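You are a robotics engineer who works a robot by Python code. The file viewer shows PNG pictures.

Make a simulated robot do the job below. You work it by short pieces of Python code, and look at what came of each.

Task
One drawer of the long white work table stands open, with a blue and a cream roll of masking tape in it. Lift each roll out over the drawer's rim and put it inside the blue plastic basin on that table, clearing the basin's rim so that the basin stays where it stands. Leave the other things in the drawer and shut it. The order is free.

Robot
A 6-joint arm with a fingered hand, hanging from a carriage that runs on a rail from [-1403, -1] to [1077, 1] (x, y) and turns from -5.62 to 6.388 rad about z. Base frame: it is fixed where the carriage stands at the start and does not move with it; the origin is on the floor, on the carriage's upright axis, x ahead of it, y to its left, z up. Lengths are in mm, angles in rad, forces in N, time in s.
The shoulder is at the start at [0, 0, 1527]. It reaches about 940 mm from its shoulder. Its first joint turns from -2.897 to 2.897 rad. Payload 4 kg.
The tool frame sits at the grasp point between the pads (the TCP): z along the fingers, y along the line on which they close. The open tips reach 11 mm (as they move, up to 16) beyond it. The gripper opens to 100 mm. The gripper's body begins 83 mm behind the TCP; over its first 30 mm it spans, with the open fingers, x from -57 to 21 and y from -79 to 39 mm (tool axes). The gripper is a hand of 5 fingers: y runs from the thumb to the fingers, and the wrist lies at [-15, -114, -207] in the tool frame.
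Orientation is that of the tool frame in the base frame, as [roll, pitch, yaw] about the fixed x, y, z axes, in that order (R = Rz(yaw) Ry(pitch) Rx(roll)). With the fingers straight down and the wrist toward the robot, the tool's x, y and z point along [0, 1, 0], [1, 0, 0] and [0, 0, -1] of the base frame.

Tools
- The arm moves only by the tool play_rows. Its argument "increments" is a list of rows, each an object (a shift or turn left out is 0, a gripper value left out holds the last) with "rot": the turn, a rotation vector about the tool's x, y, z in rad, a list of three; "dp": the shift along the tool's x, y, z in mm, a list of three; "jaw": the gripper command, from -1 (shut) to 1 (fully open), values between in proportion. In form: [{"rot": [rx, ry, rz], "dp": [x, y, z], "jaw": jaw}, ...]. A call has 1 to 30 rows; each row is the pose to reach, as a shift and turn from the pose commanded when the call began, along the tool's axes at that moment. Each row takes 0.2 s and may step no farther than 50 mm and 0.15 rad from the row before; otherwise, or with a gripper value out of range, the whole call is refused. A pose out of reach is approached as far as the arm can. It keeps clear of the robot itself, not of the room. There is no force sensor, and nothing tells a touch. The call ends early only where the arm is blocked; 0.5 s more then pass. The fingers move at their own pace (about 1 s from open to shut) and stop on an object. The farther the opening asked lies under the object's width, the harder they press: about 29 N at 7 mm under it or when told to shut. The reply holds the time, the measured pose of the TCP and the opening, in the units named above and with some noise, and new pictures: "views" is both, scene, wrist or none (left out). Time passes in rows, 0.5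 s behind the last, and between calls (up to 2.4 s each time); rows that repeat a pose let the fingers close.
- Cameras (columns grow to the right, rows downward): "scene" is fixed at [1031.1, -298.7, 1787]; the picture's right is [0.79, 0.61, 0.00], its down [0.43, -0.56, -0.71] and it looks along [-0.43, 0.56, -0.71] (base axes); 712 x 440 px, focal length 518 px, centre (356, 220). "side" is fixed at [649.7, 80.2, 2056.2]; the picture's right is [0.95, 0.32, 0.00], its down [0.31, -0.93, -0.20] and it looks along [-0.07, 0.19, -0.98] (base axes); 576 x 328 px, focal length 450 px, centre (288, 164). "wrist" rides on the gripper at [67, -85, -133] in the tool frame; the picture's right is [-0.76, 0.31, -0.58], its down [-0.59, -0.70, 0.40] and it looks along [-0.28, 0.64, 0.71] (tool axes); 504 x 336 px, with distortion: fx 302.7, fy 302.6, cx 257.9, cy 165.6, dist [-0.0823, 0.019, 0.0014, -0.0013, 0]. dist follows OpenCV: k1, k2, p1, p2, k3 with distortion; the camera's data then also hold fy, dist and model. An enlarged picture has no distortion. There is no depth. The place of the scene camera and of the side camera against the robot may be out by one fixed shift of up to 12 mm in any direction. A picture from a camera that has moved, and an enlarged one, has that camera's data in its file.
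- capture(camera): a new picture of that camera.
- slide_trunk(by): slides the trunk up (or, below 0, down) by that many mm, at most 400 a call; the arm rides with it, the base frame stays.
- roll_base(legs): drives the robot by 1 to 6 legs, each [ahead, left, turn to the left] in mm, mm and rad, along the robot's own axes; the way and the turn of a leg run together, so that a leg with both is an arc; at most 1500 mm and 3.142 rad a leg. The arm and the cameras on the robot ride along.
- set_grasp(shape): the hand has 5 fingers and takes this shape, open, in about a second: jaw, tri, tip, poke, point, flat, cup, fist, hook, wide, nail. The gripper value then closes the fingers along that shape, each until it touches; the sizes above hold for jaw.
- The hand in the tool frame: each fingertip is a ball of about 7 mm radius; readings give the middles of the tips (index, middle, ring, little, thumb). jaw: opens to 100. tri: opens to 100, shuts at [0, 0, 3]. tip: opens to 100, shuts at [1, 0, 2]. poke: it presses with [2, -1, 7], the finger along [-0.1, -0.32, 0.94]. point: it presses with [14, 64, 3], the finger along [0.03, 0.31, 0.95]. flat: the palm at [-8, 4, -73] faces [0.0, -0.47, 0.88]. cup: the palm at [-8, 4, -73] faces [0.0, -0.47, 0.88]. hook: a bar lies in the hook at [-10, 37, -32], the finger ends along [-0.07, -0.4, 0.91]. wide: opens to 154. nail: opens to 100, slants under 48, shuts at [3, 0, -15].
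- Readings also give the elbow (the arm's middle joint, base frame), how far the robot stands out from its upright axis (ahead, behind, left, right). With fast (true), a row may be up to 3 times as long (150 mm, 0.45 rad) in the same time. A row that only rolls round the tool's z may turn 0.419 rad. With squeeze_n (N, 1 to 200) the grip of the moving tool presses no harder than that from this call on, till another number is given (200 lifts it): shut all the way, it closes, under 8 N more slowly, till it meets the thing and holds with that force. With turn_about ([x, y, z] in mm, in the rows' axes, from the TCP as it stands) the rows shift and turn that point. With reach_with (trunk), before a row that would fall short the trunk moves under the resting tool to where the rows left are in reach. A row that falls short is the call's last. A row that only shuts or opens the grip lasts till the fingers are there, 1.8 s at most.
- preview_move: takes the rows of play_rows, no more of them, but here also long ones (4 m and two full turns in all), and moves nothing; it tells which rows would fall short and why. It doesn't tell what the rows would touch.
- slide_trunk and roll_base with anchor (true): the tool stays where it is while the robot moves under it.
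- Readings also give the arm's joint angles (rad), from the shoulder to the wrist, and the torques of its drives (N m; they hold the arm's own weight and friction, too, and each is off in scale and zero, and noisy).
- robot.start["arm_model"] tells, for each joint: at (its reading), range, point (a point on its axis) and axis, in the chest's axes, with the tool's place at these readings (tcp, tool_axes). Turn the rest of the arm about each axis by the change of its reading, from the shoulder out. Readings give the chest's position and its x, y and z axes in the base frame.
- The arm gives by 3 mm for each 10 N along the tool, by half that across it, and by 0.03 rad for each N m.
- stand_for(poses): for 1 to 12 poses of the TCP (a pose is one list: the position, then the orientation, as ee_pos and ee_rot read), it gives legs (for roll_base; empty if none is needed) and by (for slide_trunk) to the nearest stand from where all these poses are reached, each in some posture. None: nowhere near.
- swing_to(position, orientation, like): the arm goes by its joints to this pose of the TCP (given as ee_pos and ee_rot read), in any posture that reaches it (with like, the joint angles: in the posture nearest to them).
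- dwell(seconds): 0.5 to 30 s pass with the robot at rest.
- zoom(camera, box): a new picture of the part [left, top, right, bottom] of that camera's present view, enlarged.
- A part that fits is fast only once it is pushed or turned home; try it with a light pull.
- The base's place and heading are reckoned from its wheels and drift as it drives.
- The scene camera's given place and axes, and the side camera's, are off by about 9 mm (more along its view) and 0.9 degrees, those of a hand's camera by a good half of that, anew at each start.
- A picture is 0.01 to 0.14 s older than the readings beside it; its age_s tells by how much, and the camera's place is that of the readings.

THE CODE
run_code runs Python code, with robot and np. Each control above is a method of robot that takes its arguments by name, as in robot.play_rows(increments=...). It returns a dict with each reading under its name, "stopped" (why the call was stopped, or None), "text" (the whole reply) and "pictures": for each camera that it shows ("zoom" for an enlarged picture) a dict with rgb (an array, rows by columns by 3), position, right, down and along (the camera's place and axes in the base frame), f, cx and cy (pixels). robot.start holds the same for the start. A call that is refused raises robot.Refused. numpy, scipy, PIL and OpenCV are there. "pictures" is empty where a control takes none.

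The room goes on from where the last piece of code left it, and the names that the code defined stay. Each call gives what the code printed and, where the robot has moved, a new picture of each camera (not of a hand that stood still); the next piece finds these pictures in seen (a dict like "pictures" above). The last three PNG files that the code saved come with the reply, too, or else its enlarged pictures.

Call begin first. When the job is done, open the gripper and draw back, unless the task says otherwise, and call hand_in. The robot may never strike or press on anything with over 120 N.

Request:
begin()

```text
The code runs in /workdir/runs/start0.
time: 0.0
ee_pos: [586.5, 309.6, 1185.3]
ee_rot: [3.14, 0.0, 1.569]
finger_gap: 100.1
shape: jaw
fingertips: [[6.4, 54.8, -0.5], [-11.2, 56.7, 2.9], [-28.3, 57.1, -0.5], [-42.7, 53.3, -21.8], [0.1, -57.9, 3.1]]
joint angles: [-0.698, 0.846, 0.0, 1.196, 1.447, -1.171, -0.846]
joint torques: [0.13, 26.09, 1.91, 10.61, -0.36, 0.22, 0.45]
elbow: [233.4, 196.2, 1308.4]
trunk travel left (down, up): [-480.0, 120.0]
robot x, y, heading: [-1.7, -3.0, -0.003]
stands out: [657.0, 100.0, 411.0, 100.0]
chest position: [0.6, -0.4, 1526.9]
chest axes: [[1.0, 0.0, 0.0], [0.0, 1.0, 0.0], [0.0, 0.0, 1.0]]
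at 0 s; pictures: scene, wrist, side
```

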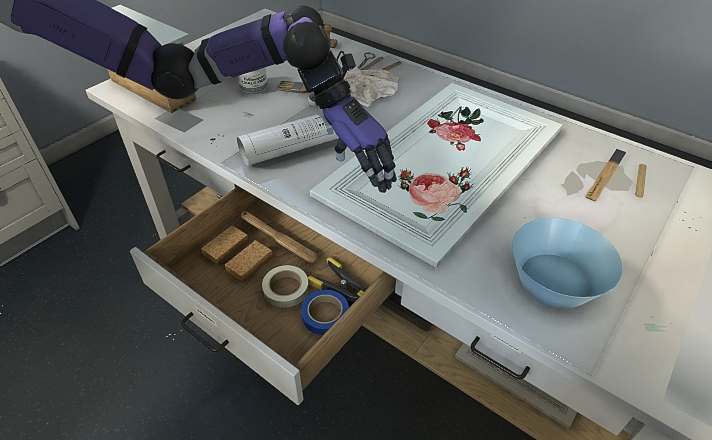

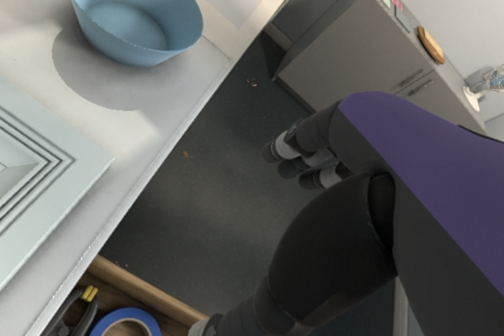

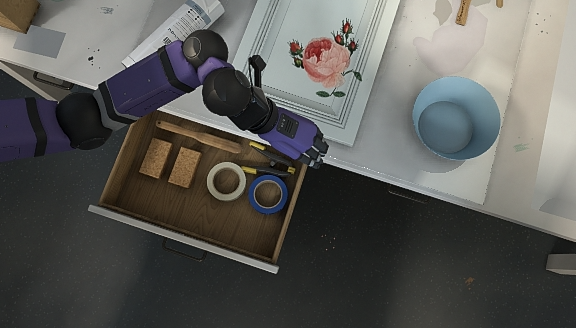

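```python
import json
from PIL import Image
s=robot.start
for k,v in s.items():
    if k not in('pictures','text'): print(k,v)
for c,p in s['pictures'].items():
    print(c,{k:v for k,v in p.items() if k!='rgb'})
z1=robot.zoom(camera='side',box=[170,120,330,260])
z2=robot.zoom(camera='scene',box=[240,230,400,360])
z3=robot.zoom(camera='scene',box=[490,190,650,330])
for z in (z1,z2,z3):
    p=z['pictures']['zoom']; print({k:v for k,v in p.items() if k!='rgb'},p['rgb'].shape)
```

```text
stopped None
time 0.0
ee_pos [586.5, 309.6, 1185.3]
ee_rot [3.14, 0.0, 1.569]
finger_gap 100.1
shape jaw
fingertips [[6.4, 54.8, -0.5], [-11.2, 56.7, 2.9], [-28.3, 57.1, -0.5], [-42.7, 53.3, -21.8], [0.1, -57.9, 3.1]]
joint angles [-0.698, 0.846, 0.0, 1.196, 1.447, -1.171, -0.846]
joint torques [0.13, 26.09, 1.91, 10.61, -0.36, 0.22, 0.45]
elbow [233.4, 196.2, 1308.4]
trunk travel left (down, up) [-480.0, 120.0]
robot x, y, heading [-1.7, -3.0, -0.003]
stands out [657.0, 100.0, 411.0, 100.0]
chest position [0.6, -0.4, 1526.9]
chest axes [[1.0, 0.0, 0.0], [0.0, 1.0, 0.0], [0.0, 0.0, 1.0]]
arm_model {'at': [-0.69761, 0.84701, 0.0, 1.19503, 1.44601, -1.17059, -0.84561], 'range': [[-2.86234, 2.86234], [-1.15192, 2.16421], [0.0, 0.0], [0.03491, 2.56563], [-1.46608, 1.46608], [-2.00713, 2.00713], [-3.00197, 3.00197]], 'point': [[0.0, 0.0, 102.8], [0.0, 0.0, 0.0], [63.9, 53.6, -73.7], [232.2, 194.6, -217.7], [415.8, 348.5, -137.7], [472.2, 294.6, -133.3], [514.3, 294.6, -189.2]], 'axis': [[0.0, 0.0, -1.0], [0.6423, -0.7664, 0.0], [0.0, 0.0, 0.0], [0.6423, -0.7664, 0.0], [0.3479, 0.2916, -0.891], [-0.5977, -0.6633, -0.4504], [0.6018, 0.0001, -0.7986]], 'slides': [False, False, False, False, False, False, False], 'tcp': [586.4, 309.6, -340.3], 'tool_axes': [[0.0, 1.0, 0.0], [1.0, 0.0, 0.0], [0.0,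 0.0, -1.0]]}
scene {'position': array([1031.1, -298.7, 1787. ]), 'right': array([0.7897, 0.6135, 0.    ]), 'down': array([ 0.4336, -0.5581, -0.7075]), 'along': array([-0.434 ,  0.5587, -0.7068]), 'f': 517.8, 'cx': 356.0, 'cy': 220.0, 'age_s': 0.103}
wrist {'position': array([ 501.1,  375.8, 1319.8]), 'right': array([ 0.3061, -0.7566,  0.5778]), 'down': array([-0.7025, -0.5891, -0.3993]), 'along': array([ 0.6425, -0.2837, -0.7119]), 'f': 302.7, 'cx': 257.9, 'cy': 165.6, 'fy': 302.6, 'dist': array([-0.0823,  0.019 ,  0.0014, -0.0013,  0.    ]), 'model': 'radial', 'age_s': 0.044}
side {'position': array([ 649.7,   80.2, 2056.2]), 'right': array([0.9473, 0.3203, 0.    ]), 'down': array([ 0.3135, -0.9272, -0.2048]), 'along': array([-0.0656,  0.194 , -0.9788]), 'f': 449.6, 'cx': 288.0, 'cy': 164.0, 'age_s': 0.104}
{'position': array([ 649.7,   80.2, 2056.2]), 'right': array([0.9473, 0.3203, 0.    ]), 'down': array([ 0.3135, -0.9272, -0.2048]), 'along': array([-0.0656,  0.194 , -0.9788]), 'f': 1053.2, 'cx': 377.0, 'cy': 103.1, 'age_s': 0.104} (328, 576, 3)
{'position': array([1031.1, -298.7, 1787. ]), 'right': array([0.7897, 0.6135, 0.    ]), 'down': array([ 0.4336, -0.5581, -0.7075]), 'along': array([-0.434 ,  0.5587, -0.7068]), 'f': 1752.7, 'cx': 477.8, 'cy': -33.8, 'age_s': 0.103} (440, 712, 3)
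{'position': array([1031.1, -298.7, 1787. ]), 'right': array([0.7897, 0.6135, 0.    ]), 'down': array([ 0.4336, -0.5581, -0.7075]), 'along': array([-0.434 ,  0.5587, -0.7068]), 'f': 1627.5, 'cx': -316.6, 'cy': 94.3, 'age_s': 0.103} (440, 712, 3)
at 0 s; pictures: 002_zoom.png, 003_zoom.png, 004_zoom.png
```

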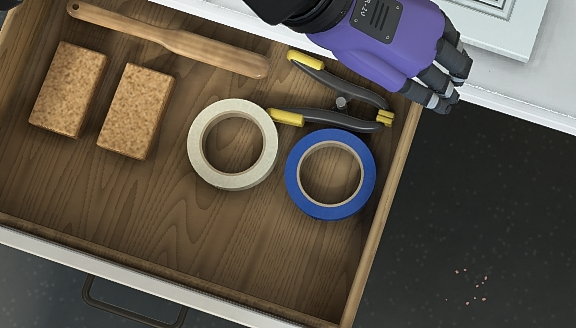

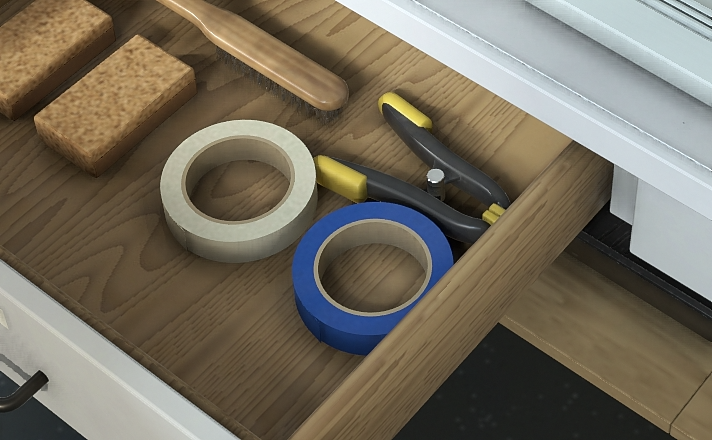

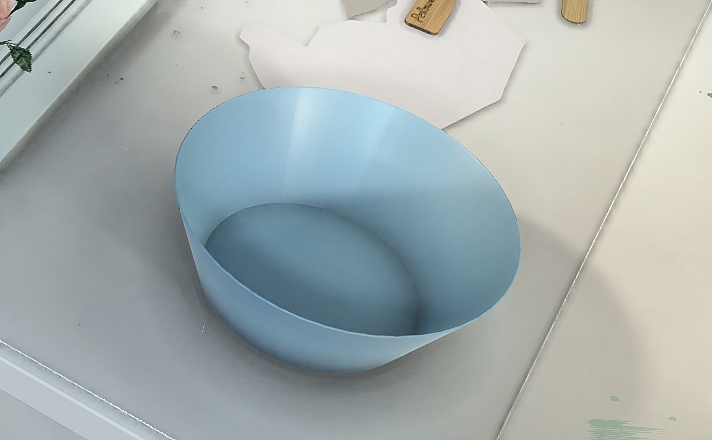

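```python
import cv2
from scipy.spatial.transform import Rotation as Rot
from scipy.optimize import least_squares
np.set_printoptions(precision=1,suppress=True,linewidth=160)
def ray(p,u,v):
    if 'dist' in p and p.get('dist') is not None:
        K=np.array([[p['f'],0,p['cx']],[0,p.get('fy',p['f']),p['cy']],[0,0,1]])
        x,y=cv2.undistortPoints(np.array([[[u,v]]],float),K,np.array(p['dist'],float))[0,0]
    else: x,y=(u-p['cx'])/p['f'],(v-p['cy'])/p['f']
    d=p['along']+x*p['right']+y*p['down']
    return np.array(p['position'],float),d/np.linalg.norm(d)
def tri(*obs):
    A=np.zeros((3,3));b=np.zeros(3);rs=[]
    for p,u,v in obs:
        o,d=ray(p,u,v);M=np.eye(3)-np.outer(d,d);A+=M;b+=M@o;rs.append((o,M))
    X=np.linalg.solve(A,b)
    return X,np.array([np.linalg.norm(M@(X-o)) for o,M in rs])
def onz(p,u,v,z):
    o,d=ray(p,u,v);return o+d*(z-o[2])/d[2]
def proj(p,X):
    X=np.atleast_2d(np.array(X,float))-p['position']
    c=np.stack([X@p['right'],X@p['down'],X@p['along']],1)
    x,y=c[:,0]/c[:,2],c[:,1]/c[:,2]
    if p.get('dist') is not None:
        k1,k2,p1,p2,k3=p['dist'];r2=x*x+y*y;k=1+k1*r2+k2*r2**2+k3*r2**3
        x,y=x*k+2*p1*x*y+p2*(r2+2*x*x),y*k+p1*(r2+2*y*y)+2*p2*x*y
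    return np.stack([p['cx']+p['f']*x,p['cy']+p.get('fy',p['f'])*y],1)
Z1,Z2,Z3=[z['pictures']['zoom'] for z in (z1,z2,z3)]
SC=s['pictures']['scene'];SD=s['pictures']['side'];W0=s['pictures']['wrist']
print('cream',tri((Z1,232.5,143.5),(Z2,238,178)))
print('blue',tri((Z1,330.5,174),(Z2,372.5,268)))
print('pivot',tri((Z1,340.5,102.5),(Z2,435,175)))
print('front top R',tri((SD,278,268),(SC,298,372)))
print('front top L',tri((SD,90,207),(SC,131,249)))
print('door corner',tri((SD,352,145),(SC,436,264)))
print('basin',tri((SD,456,118),(SC,567,257)))
z4=robot.zoom(camera='side',box=[380,60,540,175]);Z4=z4['pictures']['zoom']
z5=robot.zoom(camera='side',box=[80,180,300,290]);Z5=z5['pictures']['zoom']
z6=robot.zoom(camera='scene',box=[110,230,400,415]);Z6=z6['pictures']['zoom']
```

```text
cream (array([407.9, 225.7, 773.4]), array([4.6, 4.6]))
blue (array([534. , 229. , 767.2]), array([5.2, 5.2]))
pivot (array([517.1, 318.5, 768.9]), array([4.2, 4.2]))
front top R (array([628.4,  42.6, 844.1]), array([6.8, 6.8]))
front top L (array([101.4,  31.1, 858.8]), array([7.8, 7.8]))
door corner (array([713.4, 411.4, 893. ]), array([4.5, 4.5]))
basin (array([943.1, 549.3, 953.4]), array([1.9, 1.9]))
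at 0 s; pictures: 005_zoom.png, 006_zoom.png, 007_zoom.png
```

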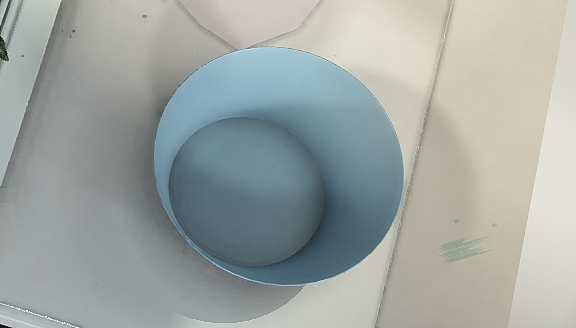

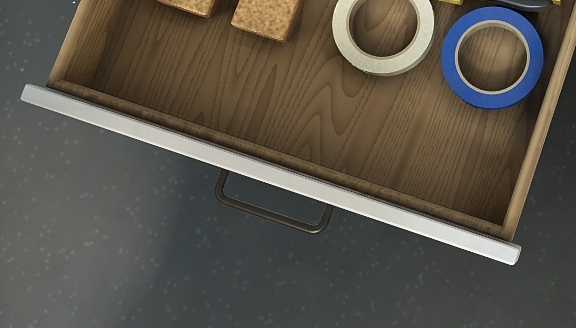

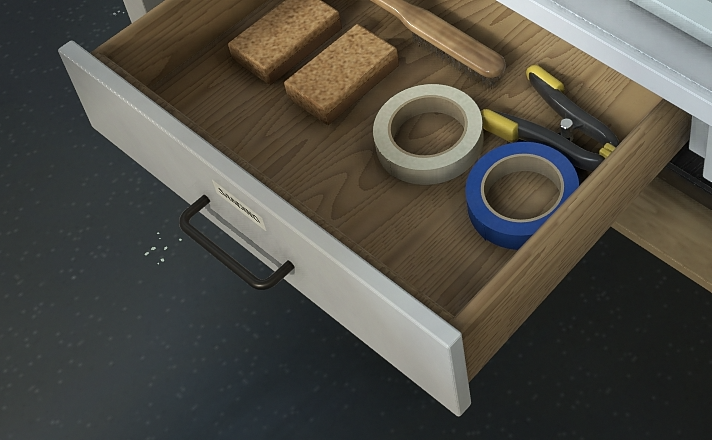

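```python
AM=s['arm_model']
AT=np.array(AM['at']);RG=np.array(AM['range']);PT=np.array(AM['point']);AX=np.array(AM['axis'])
TCP0=np.array(AM['tcp']);R0=np.array(AM['tool_axes']).T
ACT=[0,1,3,4,5,6]
def fk(q,chest=(0,0,1527),head=0):
    R=Rot.from_rotvec([0,0,head]).as_matrix();t=np.array(chest,float);pts=[]
    for i in range(7):
        pts.append(R@PT[i]+t)
        if i==2: continue
        Ri=Rot.from_rotvec(AX[i]/np.linalg.norm(AX[i])*(q[i]-AT[i])).as_matrix()
        t=t+R@(PT[i]-Ri@PT[i]);R=R@Ri
    return R@TCP0+t,R@R0,np.array(pts)
def ik(P,Rm,chest,head=0,q0=None,n=12):
    sols=[];rng=np.random.default_rng(0)
    lo,hi=RG[ACT,0],RG[ACT,1]
    def full(x):
        q=np.zeros(7);q[ACT]=x;return q
    def f(x):
        p,R,_=fk(full(x),chest,head)
        return np.r_[(p-P)/300,Rot.from_matrix(R.T@Rm).as_rotvec()]
    starts=[np.clip(np.array(q0)[ACT],lo+1e-4,hi-1e-4)] if q0 is not None else [rng.uniform(lo,hi) for _ in range(n)]
    for x0 in starts:
        r=least_squares(f,x0,bounds=(lo,hi),max_nfev=60)
        if r.cost<1e-7 and not any(np.abs(full(r.x)-q).max()<0.02 for q in sols): sols.append(full(r.x))
    return sols
def Rdown(ang,tilt=0):
    # tool y along heading ang (deg), z down; tilt (deg) about tool x
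    a=np.radians(ang);y=np.array([np.cos(a),np.sin(a),0]);z=np.array([0,0,-1.]);x=np.cross(y,z)
    return np.stack([x,y,z],1)@Rot.from_rotvec([np.radians(tilt),0,0]).as_matrix()
print(fk(np.zeros(7))[2],fk(np.zeros(7))[:2])
np.set_printoptions(precision=2)
for ang in (-90,-60,-30,90):
  for cx in (-150,0,200):
    for cz in (1300,1527):
        P=np.array([534,182,752.])
        for q in ik(P,Rdown(ang),(cx,0,cz),n=6):
            pts=fk(q,(cx,0,cz))[2]
            print(ang,cx,cz,q,'elbow',pts[3].round(),'j5',pts[4].round())
```

```text
[[   0.     0.  1629.8]
 [   0.     0.  1527. ]
 [   0.     0.  1415.7]
 [  37.5   -0.  1155.8]
 [   0.     0.   906. ]
 [   0.    -0.   827.9]
 [   0.    -0.1  757.9]] (array([-33.4,  14.9, 593.9]), array([[ 0. ,  0.8, -0.6],
       [ 1. , -0. ,  0. ],
       [-0. , -0.6, -0.8]]))
-60 0 1300 [-0.68  0.78  0.    0.54  1.39 -0.92  0.42] elbow [ 224.  179. 1061.] j5 [405. 325. 963.]
-60 200 1527 [ 2.21 -0.78  0.    0.43 -0.69  0.52 -1.46] elbow [ 340.  189. 1237.] j5 [ 412.  286. 1016.]
-30 0 1300 [-0.64  0.46  0.    1.15  1.21 -0.94 -0.06] elbow [160. 119. 985.] j5 [362. 269. 958.]
-30 200 1527 [ 2.21 -0.91  0.    0.88 -0.64 -0.05 -1.68] elbow [ 362.  217. 1270.] j5 [ 389.  253. 1022.]
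-30 200 1527 [-0.97  0.16  0.    0.78  0.87 -0.67  0.84] elbow [ 254.   78. 1166.] j5 [355. 226. 989.]
90 0 1300 [ 0.01  0.8   0.    0.5  -1.24 -0.88 -0.44] elbow [ 293.   -3. 1069.] j5 [524.  -6. 966.]
90 200 1527 [-0.03  0.3   0.    0.56 -0.85 -0.64 -0.94] elbow [ 346.    4. 1184.] j5 [511.   8. 993.]
at 0 s; pictures: none, as the robot has not moved
```

```python
def margin(q):
    return min(np.minimum(q-RG[:,0],RG[:,1]-q)[[1,3,4,5,6]])
def search(P,Rm,cxs,czs,top=3):
    out=[]
    for cx in cxs:
        for cz in czs:
            for q in ik(np.array(P,float),Rm,(cx,0,cz),n=4):
                out.append((margin(q),cx,cz,q))
    out.sort(key=lambda t:-t[0])
    for m,cx,cz,q in out[:top]:
        pts=fk(q,(cx,0,cz))[2]
        print('   m%.2f'%m,cx,cz,q,'elb',pts[3].round(),'j5',pts[4].round(),'j6',pts[5].round())
import time
t=time.time()
for ang in (-90,-60,-120):
    print('pick',ang);search([534,182,752],Rdown(ang),range(100,1000,200),(1450,1550,1640),4)
for ang in (0,-60,90):
    print('place',ang);search([943,520,900],Rdown(ang),range(300,1100,200),(1350,1450,1550),4)
print(time.time()-t)
```

```text
pick -90
   m0.34 700 1550 [ 1.11 -0.81  0.    0.6   0.38  0.76  0.65] elb [ 591.  217. 1266.] j5 [ 552.  296. 1030.] j6 [519. 296. 959.]
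   m0.26 500 1550 [ 1.62 -0.89  0.    0.91 -0.04  0.63 -0.07] elb [ 514.  265. 1287.] j5 [ 516.  298. 1037.] j6 [519. 296. 959.]
pick -60
   m0.35 700 1550 [ 0.89 -0.81  0.    0.55  0.15  0.89  0.24] elb [ 548.  188. 1266.] j5 [ 485.  266. 1034.] j6 [464. 273. 959.]
   m0.33 300 1550 [ 1.98 -0.82  0.    0.71 -0.57  0.46 -1.1 ] elb [ 397.  225. 1269.] j5 [ 423.  284. 1025.] j6 [464. 273. 959.]
   m0.27 100 1450 [-0.79  0.61  0.    0.3   1.01 -0.82  1.04] elb [ 271.  173. 1167.] j5 [394. 297. 984.] j6 [464. 273. 959.]
   m0.26 500 1550 [ 1.38 -0.89  0.    0.97 -0.23  0.53 -0.38] elb [ 449.  259. 1287.] j5 [ 446.  276. 1035.] j6 [464. 273. 959.]
pick -120
   m0.32 700 1550 [ 1.29 -0.84  0.    0.76  0.51  0.5   0.95] elb [ 632.  241. 1273.] j5 [ 616.  294. 1027.] j6 [578. 288. 959.]
   m0.27 500 1550 [ 1.88 -0.89  0.    0.89  0.16  0.62  0.27] elb [ 580.  252. 1286.] j5 [ 590.  285. 1036.] j6 [578. 288. 959.]
   m0.04 900 1450 [ 0.84 -1.11  0.    0.86  0.67  0.39  1.47] elb [ 690.  236. 1251.] j5 [ 624.  309. 1018.] j6 [578. 288. 959.]
place 0
   m0.37 500 1350 [-1.11  0.9   0.    0.66  1.1  -0.92  0.02] elb [ 640.  281. 1148.] j5 [ 751.  504. 1107.] j6 [ 829.  505. 1107.]
   m0.15 700 1450 [-1.47  0.64  0.    0.81  1.32 -0.9   0.19] elb [ 726.  251. 1175.] j5 [ 752.  494. 1109.] j6 [ 829.  505. 1107.]
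   m0.11 700 1550 [ 1.72 -1.04  0.    0.38 -0.71  0.43 -2.1 ] elb [ 745.  297. 1329.] j5 [ 773.  477. 1154.] j6 [ 829.  505. 1107.]
   m0.06 900 1550 [ 1.32 -1.09  0.    0.52 -0.78  0.58 -1.76] elb [ 824.  302. 1345.] j5 [ 783.  463. 1154.] j6 [ 829.  505. 1107.]
place -60
place 90
   m1.22 900 1550 [-1.4   0.14  0.    1.29 -0.14 -0.79 -0.03] elb [ 915.   89. 1188.] j5 [ 956.  328. 1117.] j6 [ 958.  406. 1107.]
   m0.91 900 1450 [-1.38  0.12  0.    1.63 -0.25 -1.1   0.07] elb [ 916.   81. 1086.] j5 [ 963.  329. 1094.] j6 [ 958.  406. 1107.]
   m0.88 700 1550 [-0.93  0.4   0.    0.91 -0.5  -0.71 -0.2 ] elb [ 808.  144. 1224.] j5 [ 948.  330. 1124.] j6 [ 958.  406. 1107.]
   m0.71 700 1450 [-0.89  0.37  0.    1.29 -0.76 -0.99  0.1 ] elb [ 806.  132. 1118.] j5 [ 964.  328. 1102.] j6 [ 958.  406. 1107.]
12.209368467330933
at 0 s; pictures: none, as the robot has not moved
```

```python
def rp(c,ang,z,r=47):
    a=np.radians(ang);return np.array([c[0]+r*np.cos(a),c[1]+r*np.sin(a),z])
for ang in (180,200,220):
    print('blue',ang);search(rp((534,229),ang,752),Rdown(ang),(700,800,900,1000),(1450,1527),3)
    print('cream',ang);search(rp((408,226),ang,752),Rdown(ang),(700,800,900,1000),(1450,1527),3)
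for ang in (90,120):
    print('place',ang);search(rp((943,549),ang,900),Rdown(ang),(800,900,1000),(1450,1527),3)
r=robot.set_grasp(shape='tri');print(r['text'])
```

```text
blue 180
   m0.87 900 1450 [-2.34  0.15  0.    1.11 -0.59 -0.69 -0.28] elb [ 834.   68. 1089.] j5 [676. 230. 978.] j6 [601. 244. 959.]
   m0.82 800 1527 [-2.11  0.09  0.    0.91 -0.64 -0.53 -0.57] elb [ 765.   60. 1160.] j5 [668. 223. 993.] j6 [601. 244. 959.]
   m0.65 1000 1450 [-2.52  0.44  0.    0.69 -0.42 -0.54 -0.29] elb [ 843.  111. 1130.] j5 [672. 232. 990.] j6 [601. 244. 959.]
cream 180
   m0.93 800 1450 [-2.4   0.21  0.    1.04 -0.54 -0.66 -0.27] elb [ 716.   76. 1095.] j5 [549. 228. 980.] j6 [475. 241. 959.]
   m0.82 700 1527 [-2.19  0.13  0.    0.86 -0.59 -0.49 -0.54] elb [ 651.   69. 1164.] j5 [542. 222. 995.] j6 [475. 241. 959.]
   m0.72 700 1450 [-2.16  0.01  0.    1.29 -0.75 -0.74 -0.31] elb [ 678.   33. 1079.] j5 [550. 225. 975.] j6 [475. 241. 959.]
blue 200
   m0.64 800 1527 [-2.06  0.21  0.    0.71 -0.82 -0.62 -0.83] elb [ 746.  100. 1172.] j5 [663. 256. 991.] j6 [592. 266. 959.]
   m0.61 900 1450 [-2.28  0.27  0.    0.93 -0.86 -0.73 -0.47] elb [ 811.  102. 1102.] j5 [668. 269. 977.] j6 [592. 266. 959.]
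   m0.46 700 1527 [-1.72  0.07  0.    0.87 -1.01 -0.8  -0.96] elb [ 690.   64. 1160.] j5 [663. 243. 983.] j6 [592. 266. 959.]
cream 200
   m0.67 800 1450 [-2.34  0.33  0.    0.85 -0.8  -0.7  -0.48] elb [ 692.  111. 1111.] j5 [541. 266. 980.] j6 [466. 263. 959.]
   m0.61 700 1527 [-2.14  0.26  0.    0.64 -0.78 -0.58 -0.8 ] elb [ 629.  110. 1178.] j5 [536. 256. 994.] j6 [466. 263. 959.]
   m0.44 700 1450 [-2.11  0.12  0.    1.13 -1.03 -0.81 -0.46] elb [ 658.   70. 1086.] j5 [543. 264. 972.] j6 [466. 263. 959.]
blue 220
   m0.30 800 1527 [ 1.04 -0.86  0.    0.64  0.66  0.27  1.57] elb [ 670.  220. 1255.] j5 [ 624.  297. 1019.] j6 [576. 284. 959.]
   m0.23 700 1527 [ 1.3  -0.93  0.    0.94  0.6   0.24  1.21] elb [ 627.  264. 1274.] j5 [ 618.  296. 1023.] j6 [576. 284. 959.]
   m0.04 900 1450 [ 0.83 -1.11  0.    0.87  0.66  0.17  1.75] elb [ 686.  233. 1252.] j5 [ 621.  305. 1019.] j6 [576. 284. 959.]
cream 220
   m0.34 700 1527 [ 0.97 -0.81  0.    0.5   0.68  0.31  1.68] elb [ 564.  200. 1243.] j5 [ 501.  293. 1017.] j6 [450. 281. 959.]
   m0.07 800 1450 [ 0.78 -1.08  0.    0.74  0.66  0.21  1.84] elb [ 581.  218. 1241.] j5 [ 498.  301. 1017.] j6 [450. 281. 959.]
   m0.00 700 1527 [ 0.99 -0.6   0.    0.03  0.75  0.5   1.85] elb [ 602.  148. 1199.] j5 [ 511.  285. 1007.] j6 [450. 281. 959.]
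place 90
   m1.03 1000 1527 [-1.67  0.36  0.    1.06  0.08 -0.78  0.02] elb [ 983.  164. 1192.] j5 [ 959.  405. 1118.] j6 [ 958.  482. 1107.]
   m1.03 800 1450 [-1.19  0.41  0.    1.22 -0.41 -0.98  0.04] elb [ 868.  170. 1125.] j5 [ 961.  404. 1103.] j6 [ 958.  482. 1107.]
   m1.02 900 1527 [-1.43  0.36  0.    1.06 -0.12 -0.77 -0.03] elb [ 923.  166. 1194.] j5 [ 956.  405. 1119.] j6 [ 958.  482. 1107.]
place 120
   m0.90 1000 1527 [-1.52  0.44  0.    0.94 -0.46 -0.75 -0.15] elb [1009.  191. 1207.] j5 [1021.  428. 1121.] j6 [ 990.  498. 1107.]
   m0.82 1000 1450 [-1.5   0.41  0.    1.22 -0.65 -0.98  0.06] elb [1013.  182. 1125.] j5 [1032.  433. 1103.] j6 [ 990.  498. 1107.]
   m0.80 900 1527 [-1.3   0.49  0.    0.84 -0.62 -0.74 -0.23] elb [ 955.  201. 1218.] j5 [1017.  427. 1122.] j6 [ 990.  498. 1107.]
time: 0.9
ee_pos: [586.5, 309.6, 1185.3]
ee_rot: [3.14, 0.0, 1.569]
finger_gap: 99.7
shape: tri
fingertips: [[9.0, 54.6, -0.2], [-8.6, 56.7, 3.8], [-24.2, -14.3, -34.9], [-34.4, -14.0, -42.8], [0.1, -57.9, 3.1]]
joint angles: [-0.698, 0.846, 0.0, 1.196, 1.447, -1.171, -0.846]
joint torques: [0.25, 25.41, 1.92, 10.21, -0.32, 0.29, 0.38]
elbow: [233.4, 196.2, 1308.4]
trunk travel left (down, up): [-480.0, 120.0]
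robot x, y, heading: [-1.7, -3.0, -0.003]
stands out: [657.0, 100.0, 411.0, 100.0]
chest position: [0.6, -0.4, 1526.9]
chest axes: [[1.0, 0.0, 0.0], [0.0, 1.0, 0.0], [0.0, 0.0, 1.0]]
at 1 s; pictures: scene, wrist, side
```

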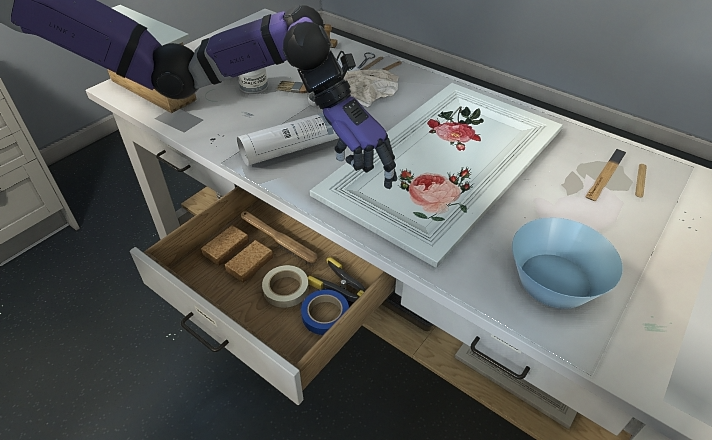

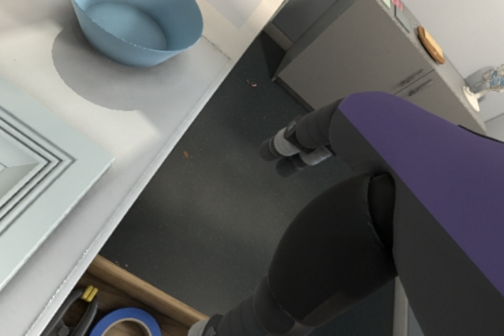

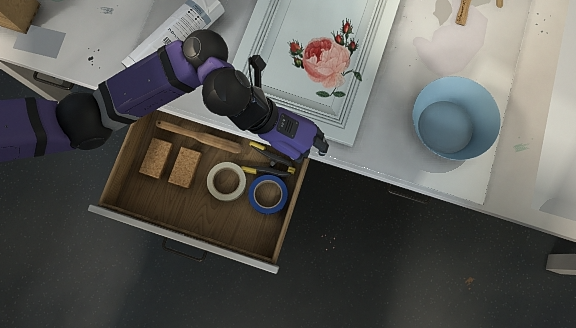

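```python
last=r
def pose(r=None):
    r=r or last
    return np.array(r['ee_pos'],float),Rot.from_euler('xyz',r['ee_rot']).as_matrix()
def mkrows(P0,Ra,wps,step=35,astep=0.11,jaw=None):
    rows=[];Pp,Rp=P0,Ra
    for P,Rm in wps:
        P=np.array(P,float);rv=Rot.from_matrix(Rp.T@Rm).as_rotvec()
        n=max(1,int(np.ceil(max(np.linalg.norm(P-Pp)/step,np.linalg.norm(rv)/astep))))
        for k in range(1,n+1):
            Pk=Pp+(P-Pp)*k/n;Rk=Rp@Rot.from_rotvec(rv*k/n).as_matrix()
            row={'dp':[float(x) for x in Ra.T@(Pk-P0)],'rot':[float(x) for x in Rot.from_matrix(Ra.T@Rk).as_rotvec()]}
            if jaw is not None: row['jaw']=jaw
            rows.append(row)
        Pp,Rp=P,Rm
    return rows
def brief(r):
    print('t',r['time'],'pos',r['ee_pos'],'rot',r['ee_rot'],'gap',r['finger_gap'],'stopped',r['stopped'])
    print('   q',r['joint angles'],'tau',r['joint torques'],'chest',r['chest position'])
def move(*wps,step=35,astep=0.11,jaw=None,views=None,hold=1,**kw):
    global last
    P0,Ra=pose();rows=mkrows(P0,Ra,wps,step,astep,jaw)
    rows+= [rows[-1]]*hold
    assert len(rows)<=30,len(rows)
    if views: kw['views']=views
    last=robot.play_rows(increments=rows,**kw);brief(last);return last
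def prev(*wps,step=35,astep=0.11):
    P0,Ra=pose();rows=mkrows(P0,Ra,wps,step,astep)
    print(len(rows),robot.preview_move(increments=rows)['text'])
prev(((330,350,1185),Rdown(45)),((60,380,1185),Rdown(90)))
print(ik(np.array([60,380,1185.]),Rdown(90),(0,0,1527)))
print(ik(np.array([330,350,1185.]),Rdown(45),(0,0,1527)))
```

```text
16 would fall short: row 1, 2, 3, 4, 5, 6, 7, 8, 9, 10, 11, 12, 13, 14, 15, 16 (row 1: joint 4 at its end (1 is at the shoulder); short by 28.0 mm and 0.087 rad; another posture of the arm reaches the last pose; with reach_with the robot looks for a place from which the rows are in reach)
fingertips at the last pose, as now bent (base frame): [[51.0, 434.0, 1187.0], [69.0, 436.0, 1183.0], [84.0, 364.0, 1222.0], [94.0, 365.0, 1230.0], [60.0, 321.0, 1184.0]]
[array([-1.4 ,  0.03,  0.  ,  2.46,  0.36, -1.87, -0.49])]
[array([-0.78,  0.22,  0.  ,  2.18,  0.  , -1.76, -0.01])]
at 1 s; pictures: scene, wrist, side
```

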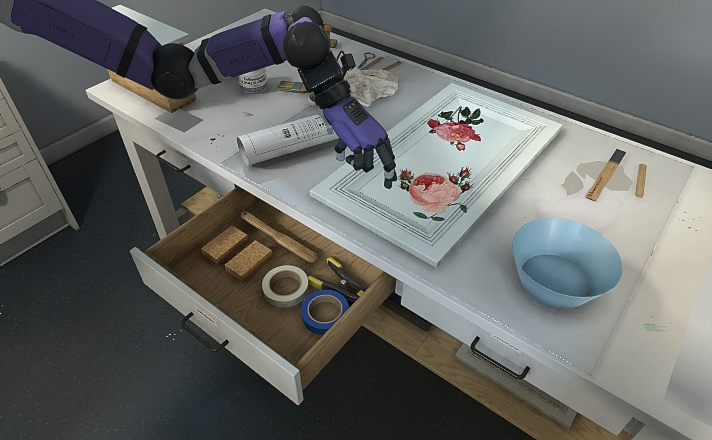

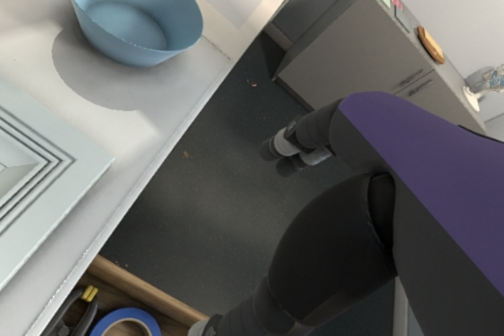

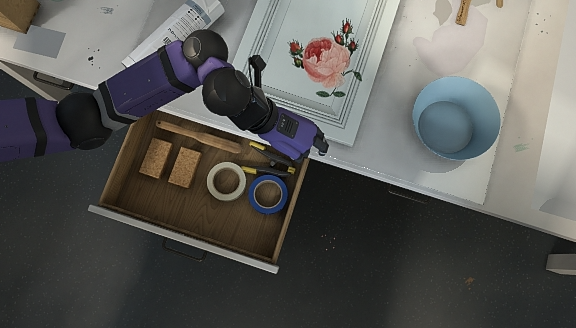

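```python
def chest(r=None):
    r=r or last
    ax=np.array(r['chest axes']);return np.array(r['chest position'],float),np.arctan2(ax[0][1],ax[0][0])
def jpath(P,Rm,n=10,q0=None):
    c,h=chest();qa=np.array(last['joint angles'])
    sols=ik(np.array(P,float),Rm,c,h,q0=q0 if q0 is not None else qa) or ik(np.array(P,float),Rm,c,h)
    qb=min(sols,key=lambda q:np.abs(q-qa).sum())
    wps=[fk(qa+(qb-qa)*k/n,c,h)[:2] for k in range(1,n)]+[(np.array(P,float),Rm)]
    print('qb',qb,'zmin',min(w[0][2] for w in wps))
    return wps
wps=jpath((100,480,1150),Rdown(85),n=8)
print([w[0].round() for w in wps])
prev(*wps,step=45,astep=0.13)
```

```text
qb [-1.4   0.22  0.    2.09  0.53 -1.67 -0.6 ] zmin 1150.0
[array([ 546.,  370., 1178.]), array([ 494.,  422., 1171.]), array([ 433.,  463., 1165.]), array([ 367.,  492., 1161.]), array([ 298.,  508., 1157.]), array([ 228.,  511., 1154.]), array([ 161.,  501., 1152.]), array([ 100.,  480., 1150.])]
16 every row is in reach
fingertips at the last pose, as now bent (base frame): [[95.0, 535.0, 1152.0], [113.0, 535.0, 1148.0], [122.0, 462.0, 1187.0], [132.0, 462.0, 1195.0], [95.0, 421.0, 1149.0]]
at 1 s; pictures: scene, wrist, side
```

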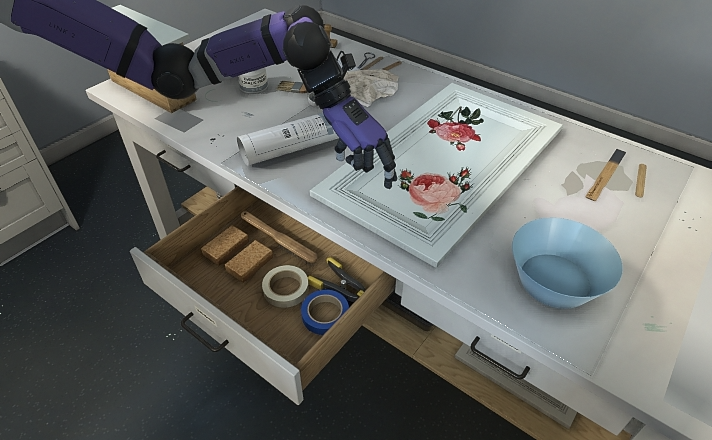

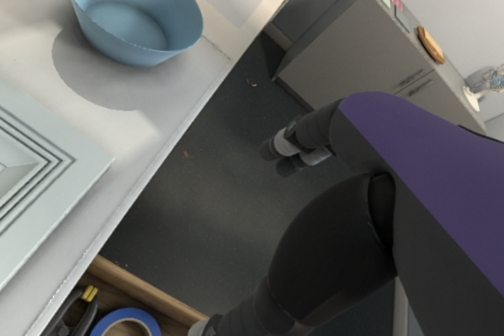

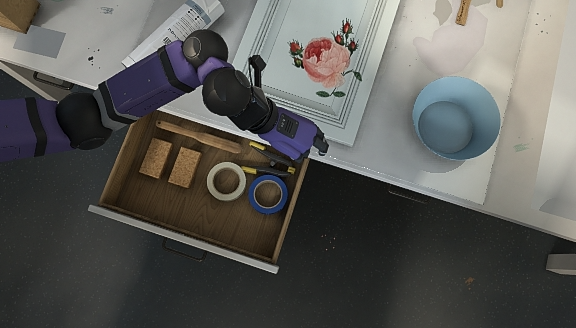

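```python
move(*wps,step=45,astep=0.13)
REF={c:robot.capture(camera=c)['pictures'][c] for c in ('scene','side','wrist')}
za=robot.zoom(camera='side',box=[70,70,340,290])['pictures']['zoom']
zb=robot.zoom(camera='scene',box=[110,160,420,415])['pictures']['zoom']
```

```text
t 4.8 pos [101.3, 476.8, 1152.3] rot [3.139, 0.001, 3.052] gap 99.7 stopped None
   q [-1.388, 0.211, 0.0, 2.105, 0.506, -1.686, -0.579] tau [0.41, 14.54, 1.8, 9.97, -0.01, 0.34, 0.29] chest [-0.5, -1.1, 1524.7]
at 5 s; pictures: scene, wrist, side, 018_zoom.png, 019_zoom.png
```

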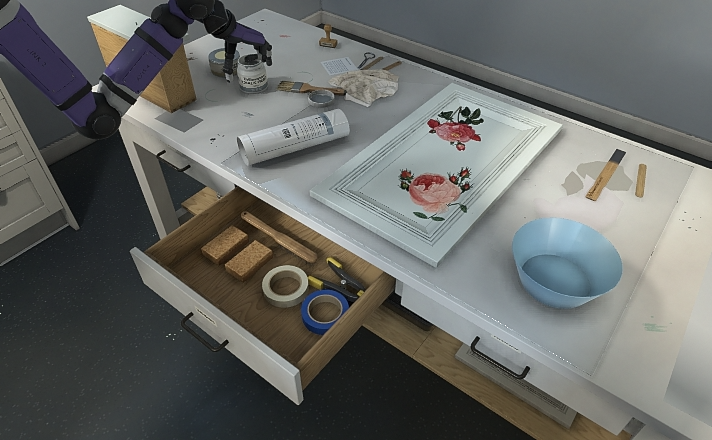

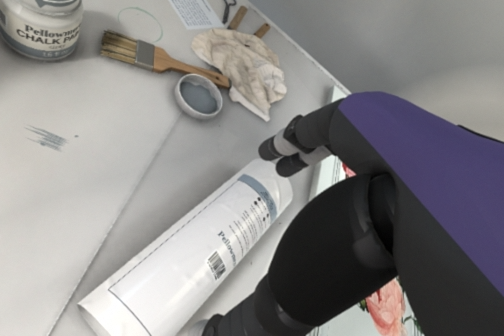

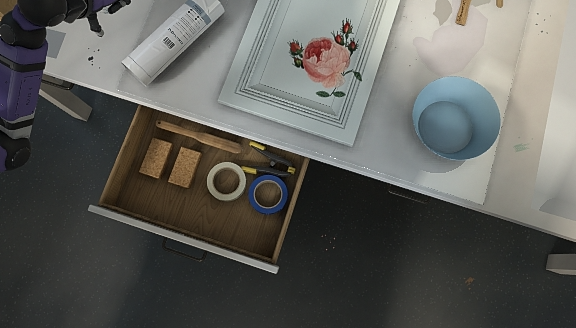

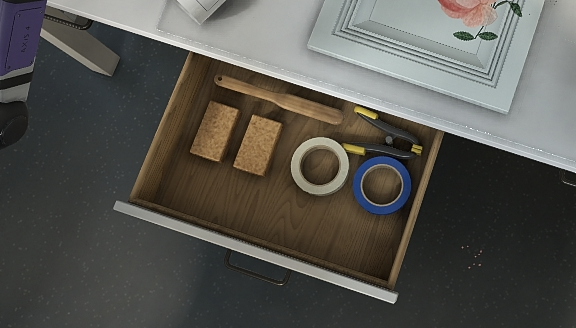

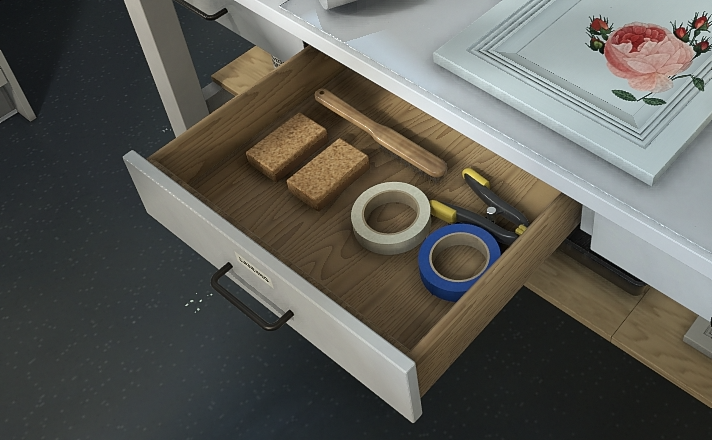

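```python
last=robot.roll_base(legs=[[600,0,0]]);brief(last);print(last['robot x, y, heading'])
last=robot.dwell(seconds=0.5)
W1=robot.capture(camera='wrist')['pictures']['wrist'];Image.fromarray(W1['rgb']).save('w1.png')
last=robot.roll_base(legs=[[250,0,0]]);brief(last);print(last['robot x, y, heading'])
last=robot.dwell(seconds=0.5);brief(last)
W2=robot.capture(camera='wrist')['pictures']['wrist']
```

```text
t 8.3 pos [703.9, 476.5, 1152.3] rot [3.14, -0.001, 3.05] gap 99.7 stopped None
   q [-1.388, 0.211, 0.0, 2.105, 0.508, -1.686, -0.579] tau [0.35, 13.8, 1.58, 9.8, -0.01, 0.44, 0.44] chest [601.6, -0.4, 1525.4]
[601.3, 0.3, -0.004]
t 10.7 pos [945.6, 476.1, 1151.2] rot [-3.141, -0.001, 3.054] gap 99.7 stopped None
   q [-1.388, 0.211, 0.0, 2.105, 0.508, -1.688, -0.579] tau [0.13, 13.64, 1.31, 10.02, -0.1, 0.46, 0.44] chest [846.6, 0.9, 1525.3]
[849.1, 1.2, 0.0]
t 11.2 pos [946.1, 475.5, 1151.8] rot [-3.141, -0.001, 3.054] gap 99.7 stopped None
   q [-1.388, 0.211, 0.0, 2.105, 0.508, -1.686, -0.579] tau [0.14, 13.86, 1.9, 9.79, 0.0, 0.43, 0.37] chest [847.1, 0.9, 1525.3]
at 11 s; pictures: scene, wrist, side, w1.png
```

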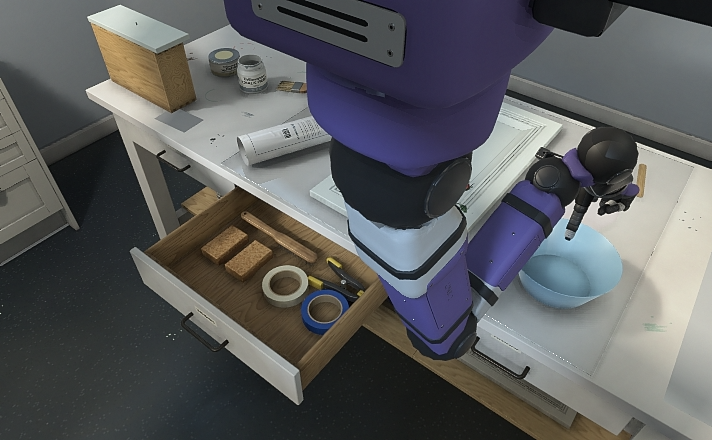

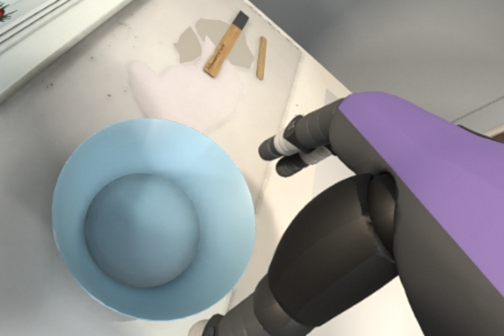

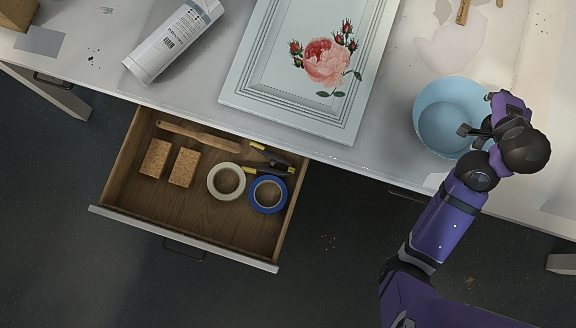

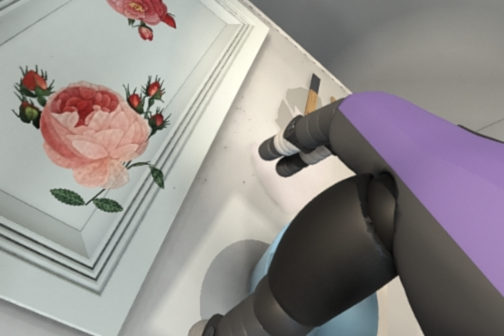

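```python
def snap(name,cam='wrist',scale=2):
    p=robot.capture(camera=cam)['pictures'][cam]
    Image.fromarray(p['rgb']).resize((p['rgb'].shape[1]*scale,p['rgb'].shape[0]*scale),Image.LANCZOS).save(name+'.png');return p
Image.fromarray(W2['rgb']).resize((1008,672),Image.LANCZOS).save('w2.png')
move(*jpath((1010,400,1080),Rdown(105),n=4),hold=3)
W3=snap('w3')
```

```text
qb [-1.17  0.21  0.    1.97  1.41 -1.95 -1.95] zmin 1080.0
t 12.3 pos [976.8, 444.7, 1124.4] rot [-3.076, 0.008, -3.121] gap 99.7 stopped None
   q [-1.321, 0.208, 0.0, 2.066, 0.799, -1.765, -1.018] tau [0.09, 13.93, 1.54, 9.64, -0.1, 0.2, 0.4] chest [847.1, 0.9, 1526.2]
at 12 s; pictures: scene, wrist, side, w2.png, w3.png
```

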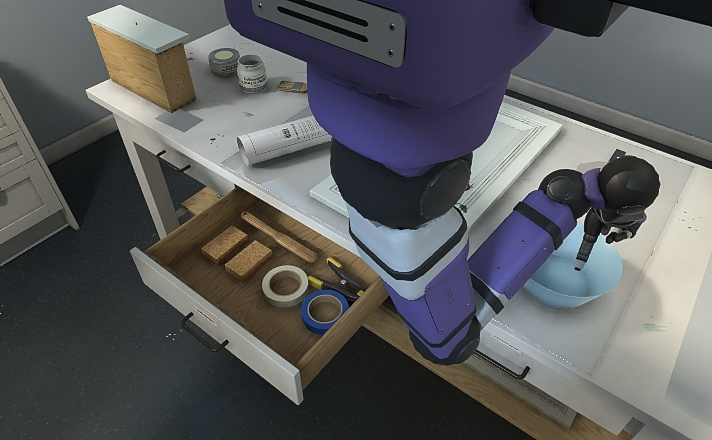

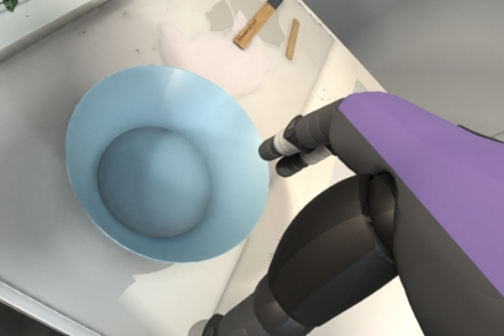

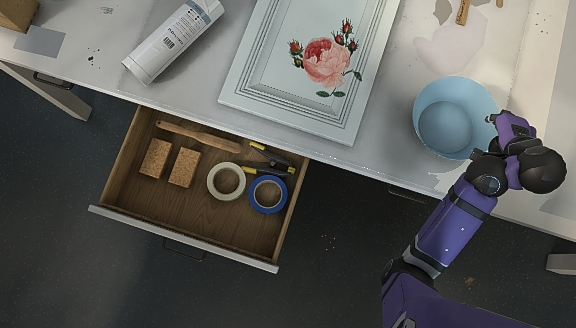

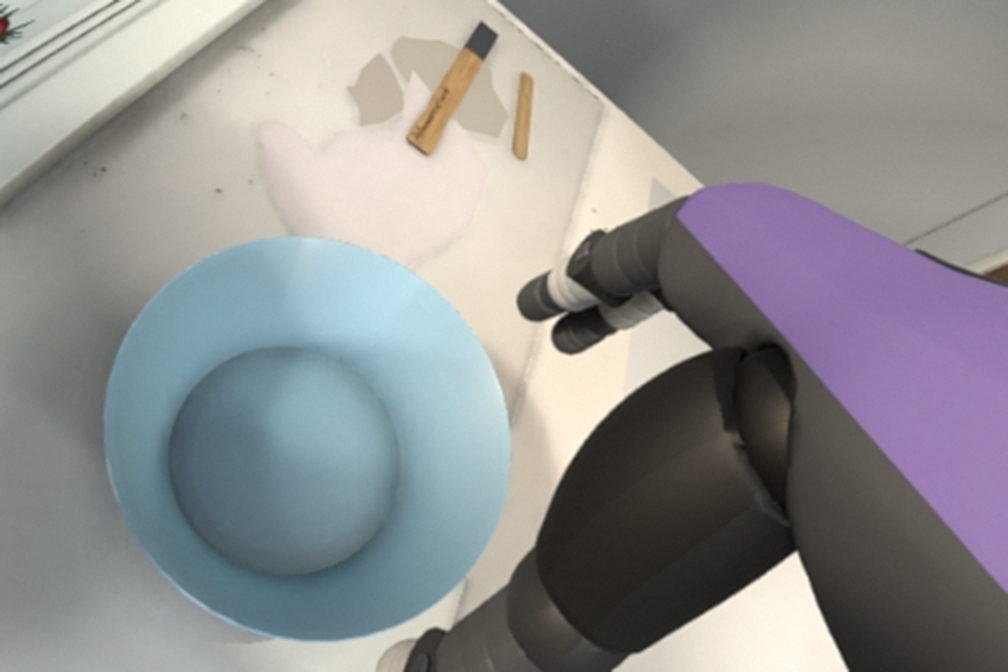

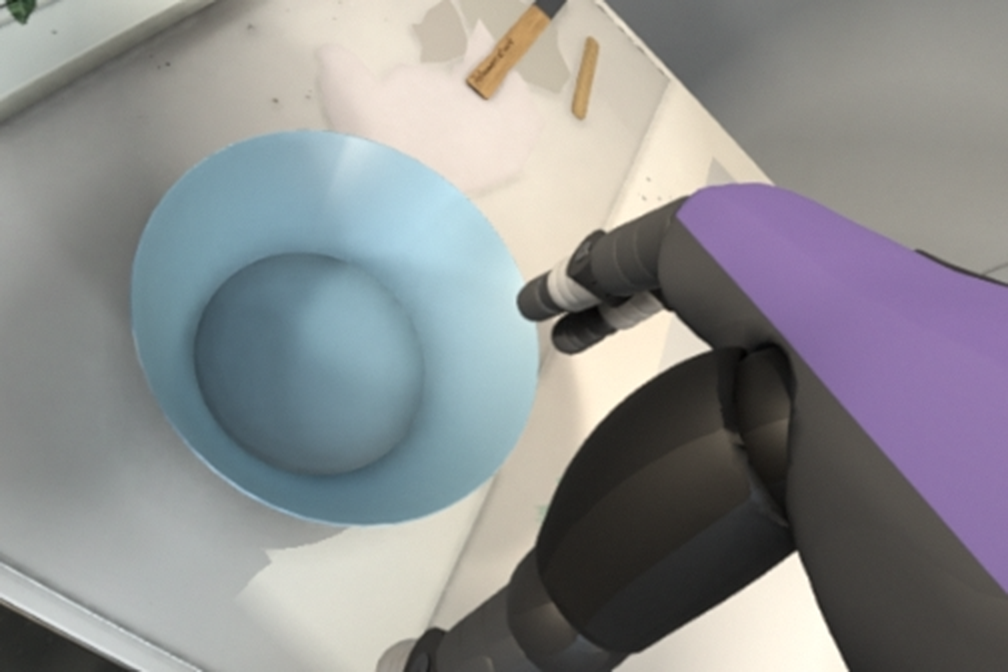

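```python
wps=jpath((560,230,1050),Rdown(170),n=8)
print([w[0].round() for w in wps]);prev(*wps)
```

```text
Traceback (most recent call last):
  File "code11", line 2, in <module>
    wps=jpath((560,230,1050),Rdown(170),n=8)
  File "code7", line 8, in jpath
    qb=min(sols,key=lambda q:np.abs(q-qa).sum())
ValueError: min() iterable argument is empty
at 12 s; pictures: none, as the robot has not moved
```

```python
print(last['text'])
for cz in (1527,1640):
    for P,a,tl in (((560,230,1050),170,0),((560,230,950),170,0),((560,230,900),180,0),((487,229,752),180,0),((361,226,752),180,0),((361,226,950),180,0),((943,590,1060),90,0),((943,590,1060),110,0),((943,590,890),90,0),((750,430,1060),120,0),((600,350,1030),140,0)):
        print(cz,P,a,ik(np.array(P,float),Rdown(a,tl),(847,0,cz),n=6))
```

```text
time: 12.3
ee_pos: [976.8, 444.7, 1124.4]
ee_rot: [-3.076, 0.008, -3.121]
finger_gap: 99.7
shape: tri
fingertips: [[9.0, 54.6, -0.2], [-8.6, 56.7, 3.8], [-24.2, -16.9, -41.2], [-33.1, -15.5, -48.7], [0.1, -57.9, 3.1]]
joint angles: [-1.321, 0.208, 0.0, 2.066, 0.799, -1.765, -1.018]
joint torques: [0.09, 13.93, 1.54, 9.64, -0.1, 0.2, 0.4]
elbow: [879.6, 112.1, 1172.2]
out of reach, approached as far as the arm can: row 3 (row 3: the arm would meet the robot's body; short by 25.0 mm and 0.07 rad)
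joints allow a turn about the tool's z of: [0.0, 0.0]
trunk travel left (down, up): [-478.0, 122.0]
robot x, y, heading: [849.6, 1.2, 0.0]
stands out: [315.0, 94.0, 518.0, 94.0]
chest position: [847.1, 0.9, 1526.2]
chest axes: [[1.0, 0.0024, 0.0], [-0.0024, 1.0, 0.0], [0.0, 0.0, 1.0]]
1527 (560, 230, 1050) 170 []
1527 (560, 230, 950) 170 [array([-1.96, -0.12,  0.  ,  1.84, -1.18, -0.99,  0.22])]
1527 (560, 230, 900) 180 [array([-1.94, -0.07,  0.  ,  1.61, -1.16, -0.91, -0.05])]
1527 (487, 229, 752) 180 [array([ 0.89, -0.91,  0.  ,  0.8 ,  0.51, -0.29,  2.2 ]), array([-2.24,  0.18,  0.  ,  0.79, -0.56, -0.46, -0.52])]
1527 (361, 226, 752) 180 []
1527 (361, 226, 950) 180 [array([-2.45,  0.26,  0.  ,  1.37, -0.74, -0.97,  0.06])]
1527 (943, 590, 1060) 90 [array([-1.25,  0.4 ,  0.  ,  1.51, -0.6 , -1.23,  0.31])]
1527 (943, 590, 1060) 110 [array([-1.13,  0.54,  0.  ,  1.3 , -1.14, -1.08,  0.41])]
1527 (943, 590, 890) 90 [array([-1.31,  0.39,  0.  ,  0.98, -0.21, -0.73, -0.07])]
1527 (750, 430, 1060) 120 []
1527 (600, 350, 1030) 140 [array([-1.82,  0.04,  0.  ,  1.96, -1.26, -1.19,  0.72])]
1640 (560, 230, 1050) 170 [array([-1.97, -0.13,  0.  ,  1.8 , -1.11, -0.97,  0.14])]
1640 (560, 230, 950) 170 [array([-2.04, -0.13,  0.  ,  1.46, -0.73, -0.76, -0.27])]
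1640 (560, 230, 900) 180 [array([ 1.11, -1.05,  0.  ,  1.19,  0.62, -0.39,  1.86]), array([-2.  , -0.01,  0.  ,  1.16, -0.77, -0.67, -0.5 ])]
1640 (487, 229, 752) 180 []
1640 (361, 226, 752) 180 []
1640 (361, 226, 950) 180 [array([-2.49,  0.32,  0.  ,  0.9 , -0.47, -0.63, -0.26])]
1640 (943, 590, 1060) 90 [array([-1.3 ,  0.35,  0.  ,  1.22, -0.27, -0.92,  0.  ])]
1640 (943, 590, 1060) 110 [array([-1.18,  0.47,  0.  ,  1.04, -0.69, -0.87, -0.07])]
1640 (943, 590, 890) 90 []
1640 (750, 430, 1060) 120 [array([-1.5 , -0.04,  0.  ,  1.73, -0.7 , -1.02,  0.13])]
1640 (600, 350, 1030) 140 [array([-1.93, -0.09,  0.  ,  1.68, -0.53, -0.95,  0.02])]
at 12 s; pictures: none, as the robot has not moved
```

```python
def brief(r):
    print('t',r['time'],'pos',r['ee_pos'],'rot',r['ee_rot'],'gap',r['finger_gap'],'stopped',r['stopped'])
    print('   q',r['joint angles'],'tau',r['joint torques'],'chest',r['chest position'])
    for l in r['text'].split('\n'):
        if any(w in l for w in('out of reach','blocked','short','bump','stopp')): print('   !!',l)
last=robot.slide_trunk(by=112);brief(last)
wps=jpath((900,520,1090),Rdown(95),n=5)
print([w[0].round() for w in wps]);prev(*wps)
```

```text
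t 14.2 pos [977.0, 445.8, 1234.1] rot [-3.075, 0.009, -3.121] gap 99.7 stopped None
   q [-1.321, 0.208, 0.0, 2.066, 0.794, -1.765, -1.014] tau [0.06, 14.07, 1.74, 10.45, -0.11, -0.04, 0.45] chest [847.7, 0.9, 1636.9]
qb [-1.29  0.15  0.    1.61 -0.48 -1.09  0.14] zmin 1090.0
[array([ 994.,  462., 1210.]), array([ 997.,  482., 1183.]), array([ 982.,  503., 1155.]), array([ 950.,  518., 1123.]), array([ 900.,  520., 1090.])]
9 would fall short: row 4 (row 4: the arm can't take that pose from this posture; short by 11.0 mm and 0.017 rad; another posture of the arm reaches the last pose; with reach_with the robot looks for a place from which the rows are in reach)
fingertips at the last pose, as now bent (base frame): [[885.0, 574.0, 1092.0], [902.0, 577.0, 1088.0], [924.0, 505.0, 1133.0], [933.0, 507.0, 1141.0], [903.0, 462.0, 1089.0]]
at 14 s; pictures: scene, wrist, side
```

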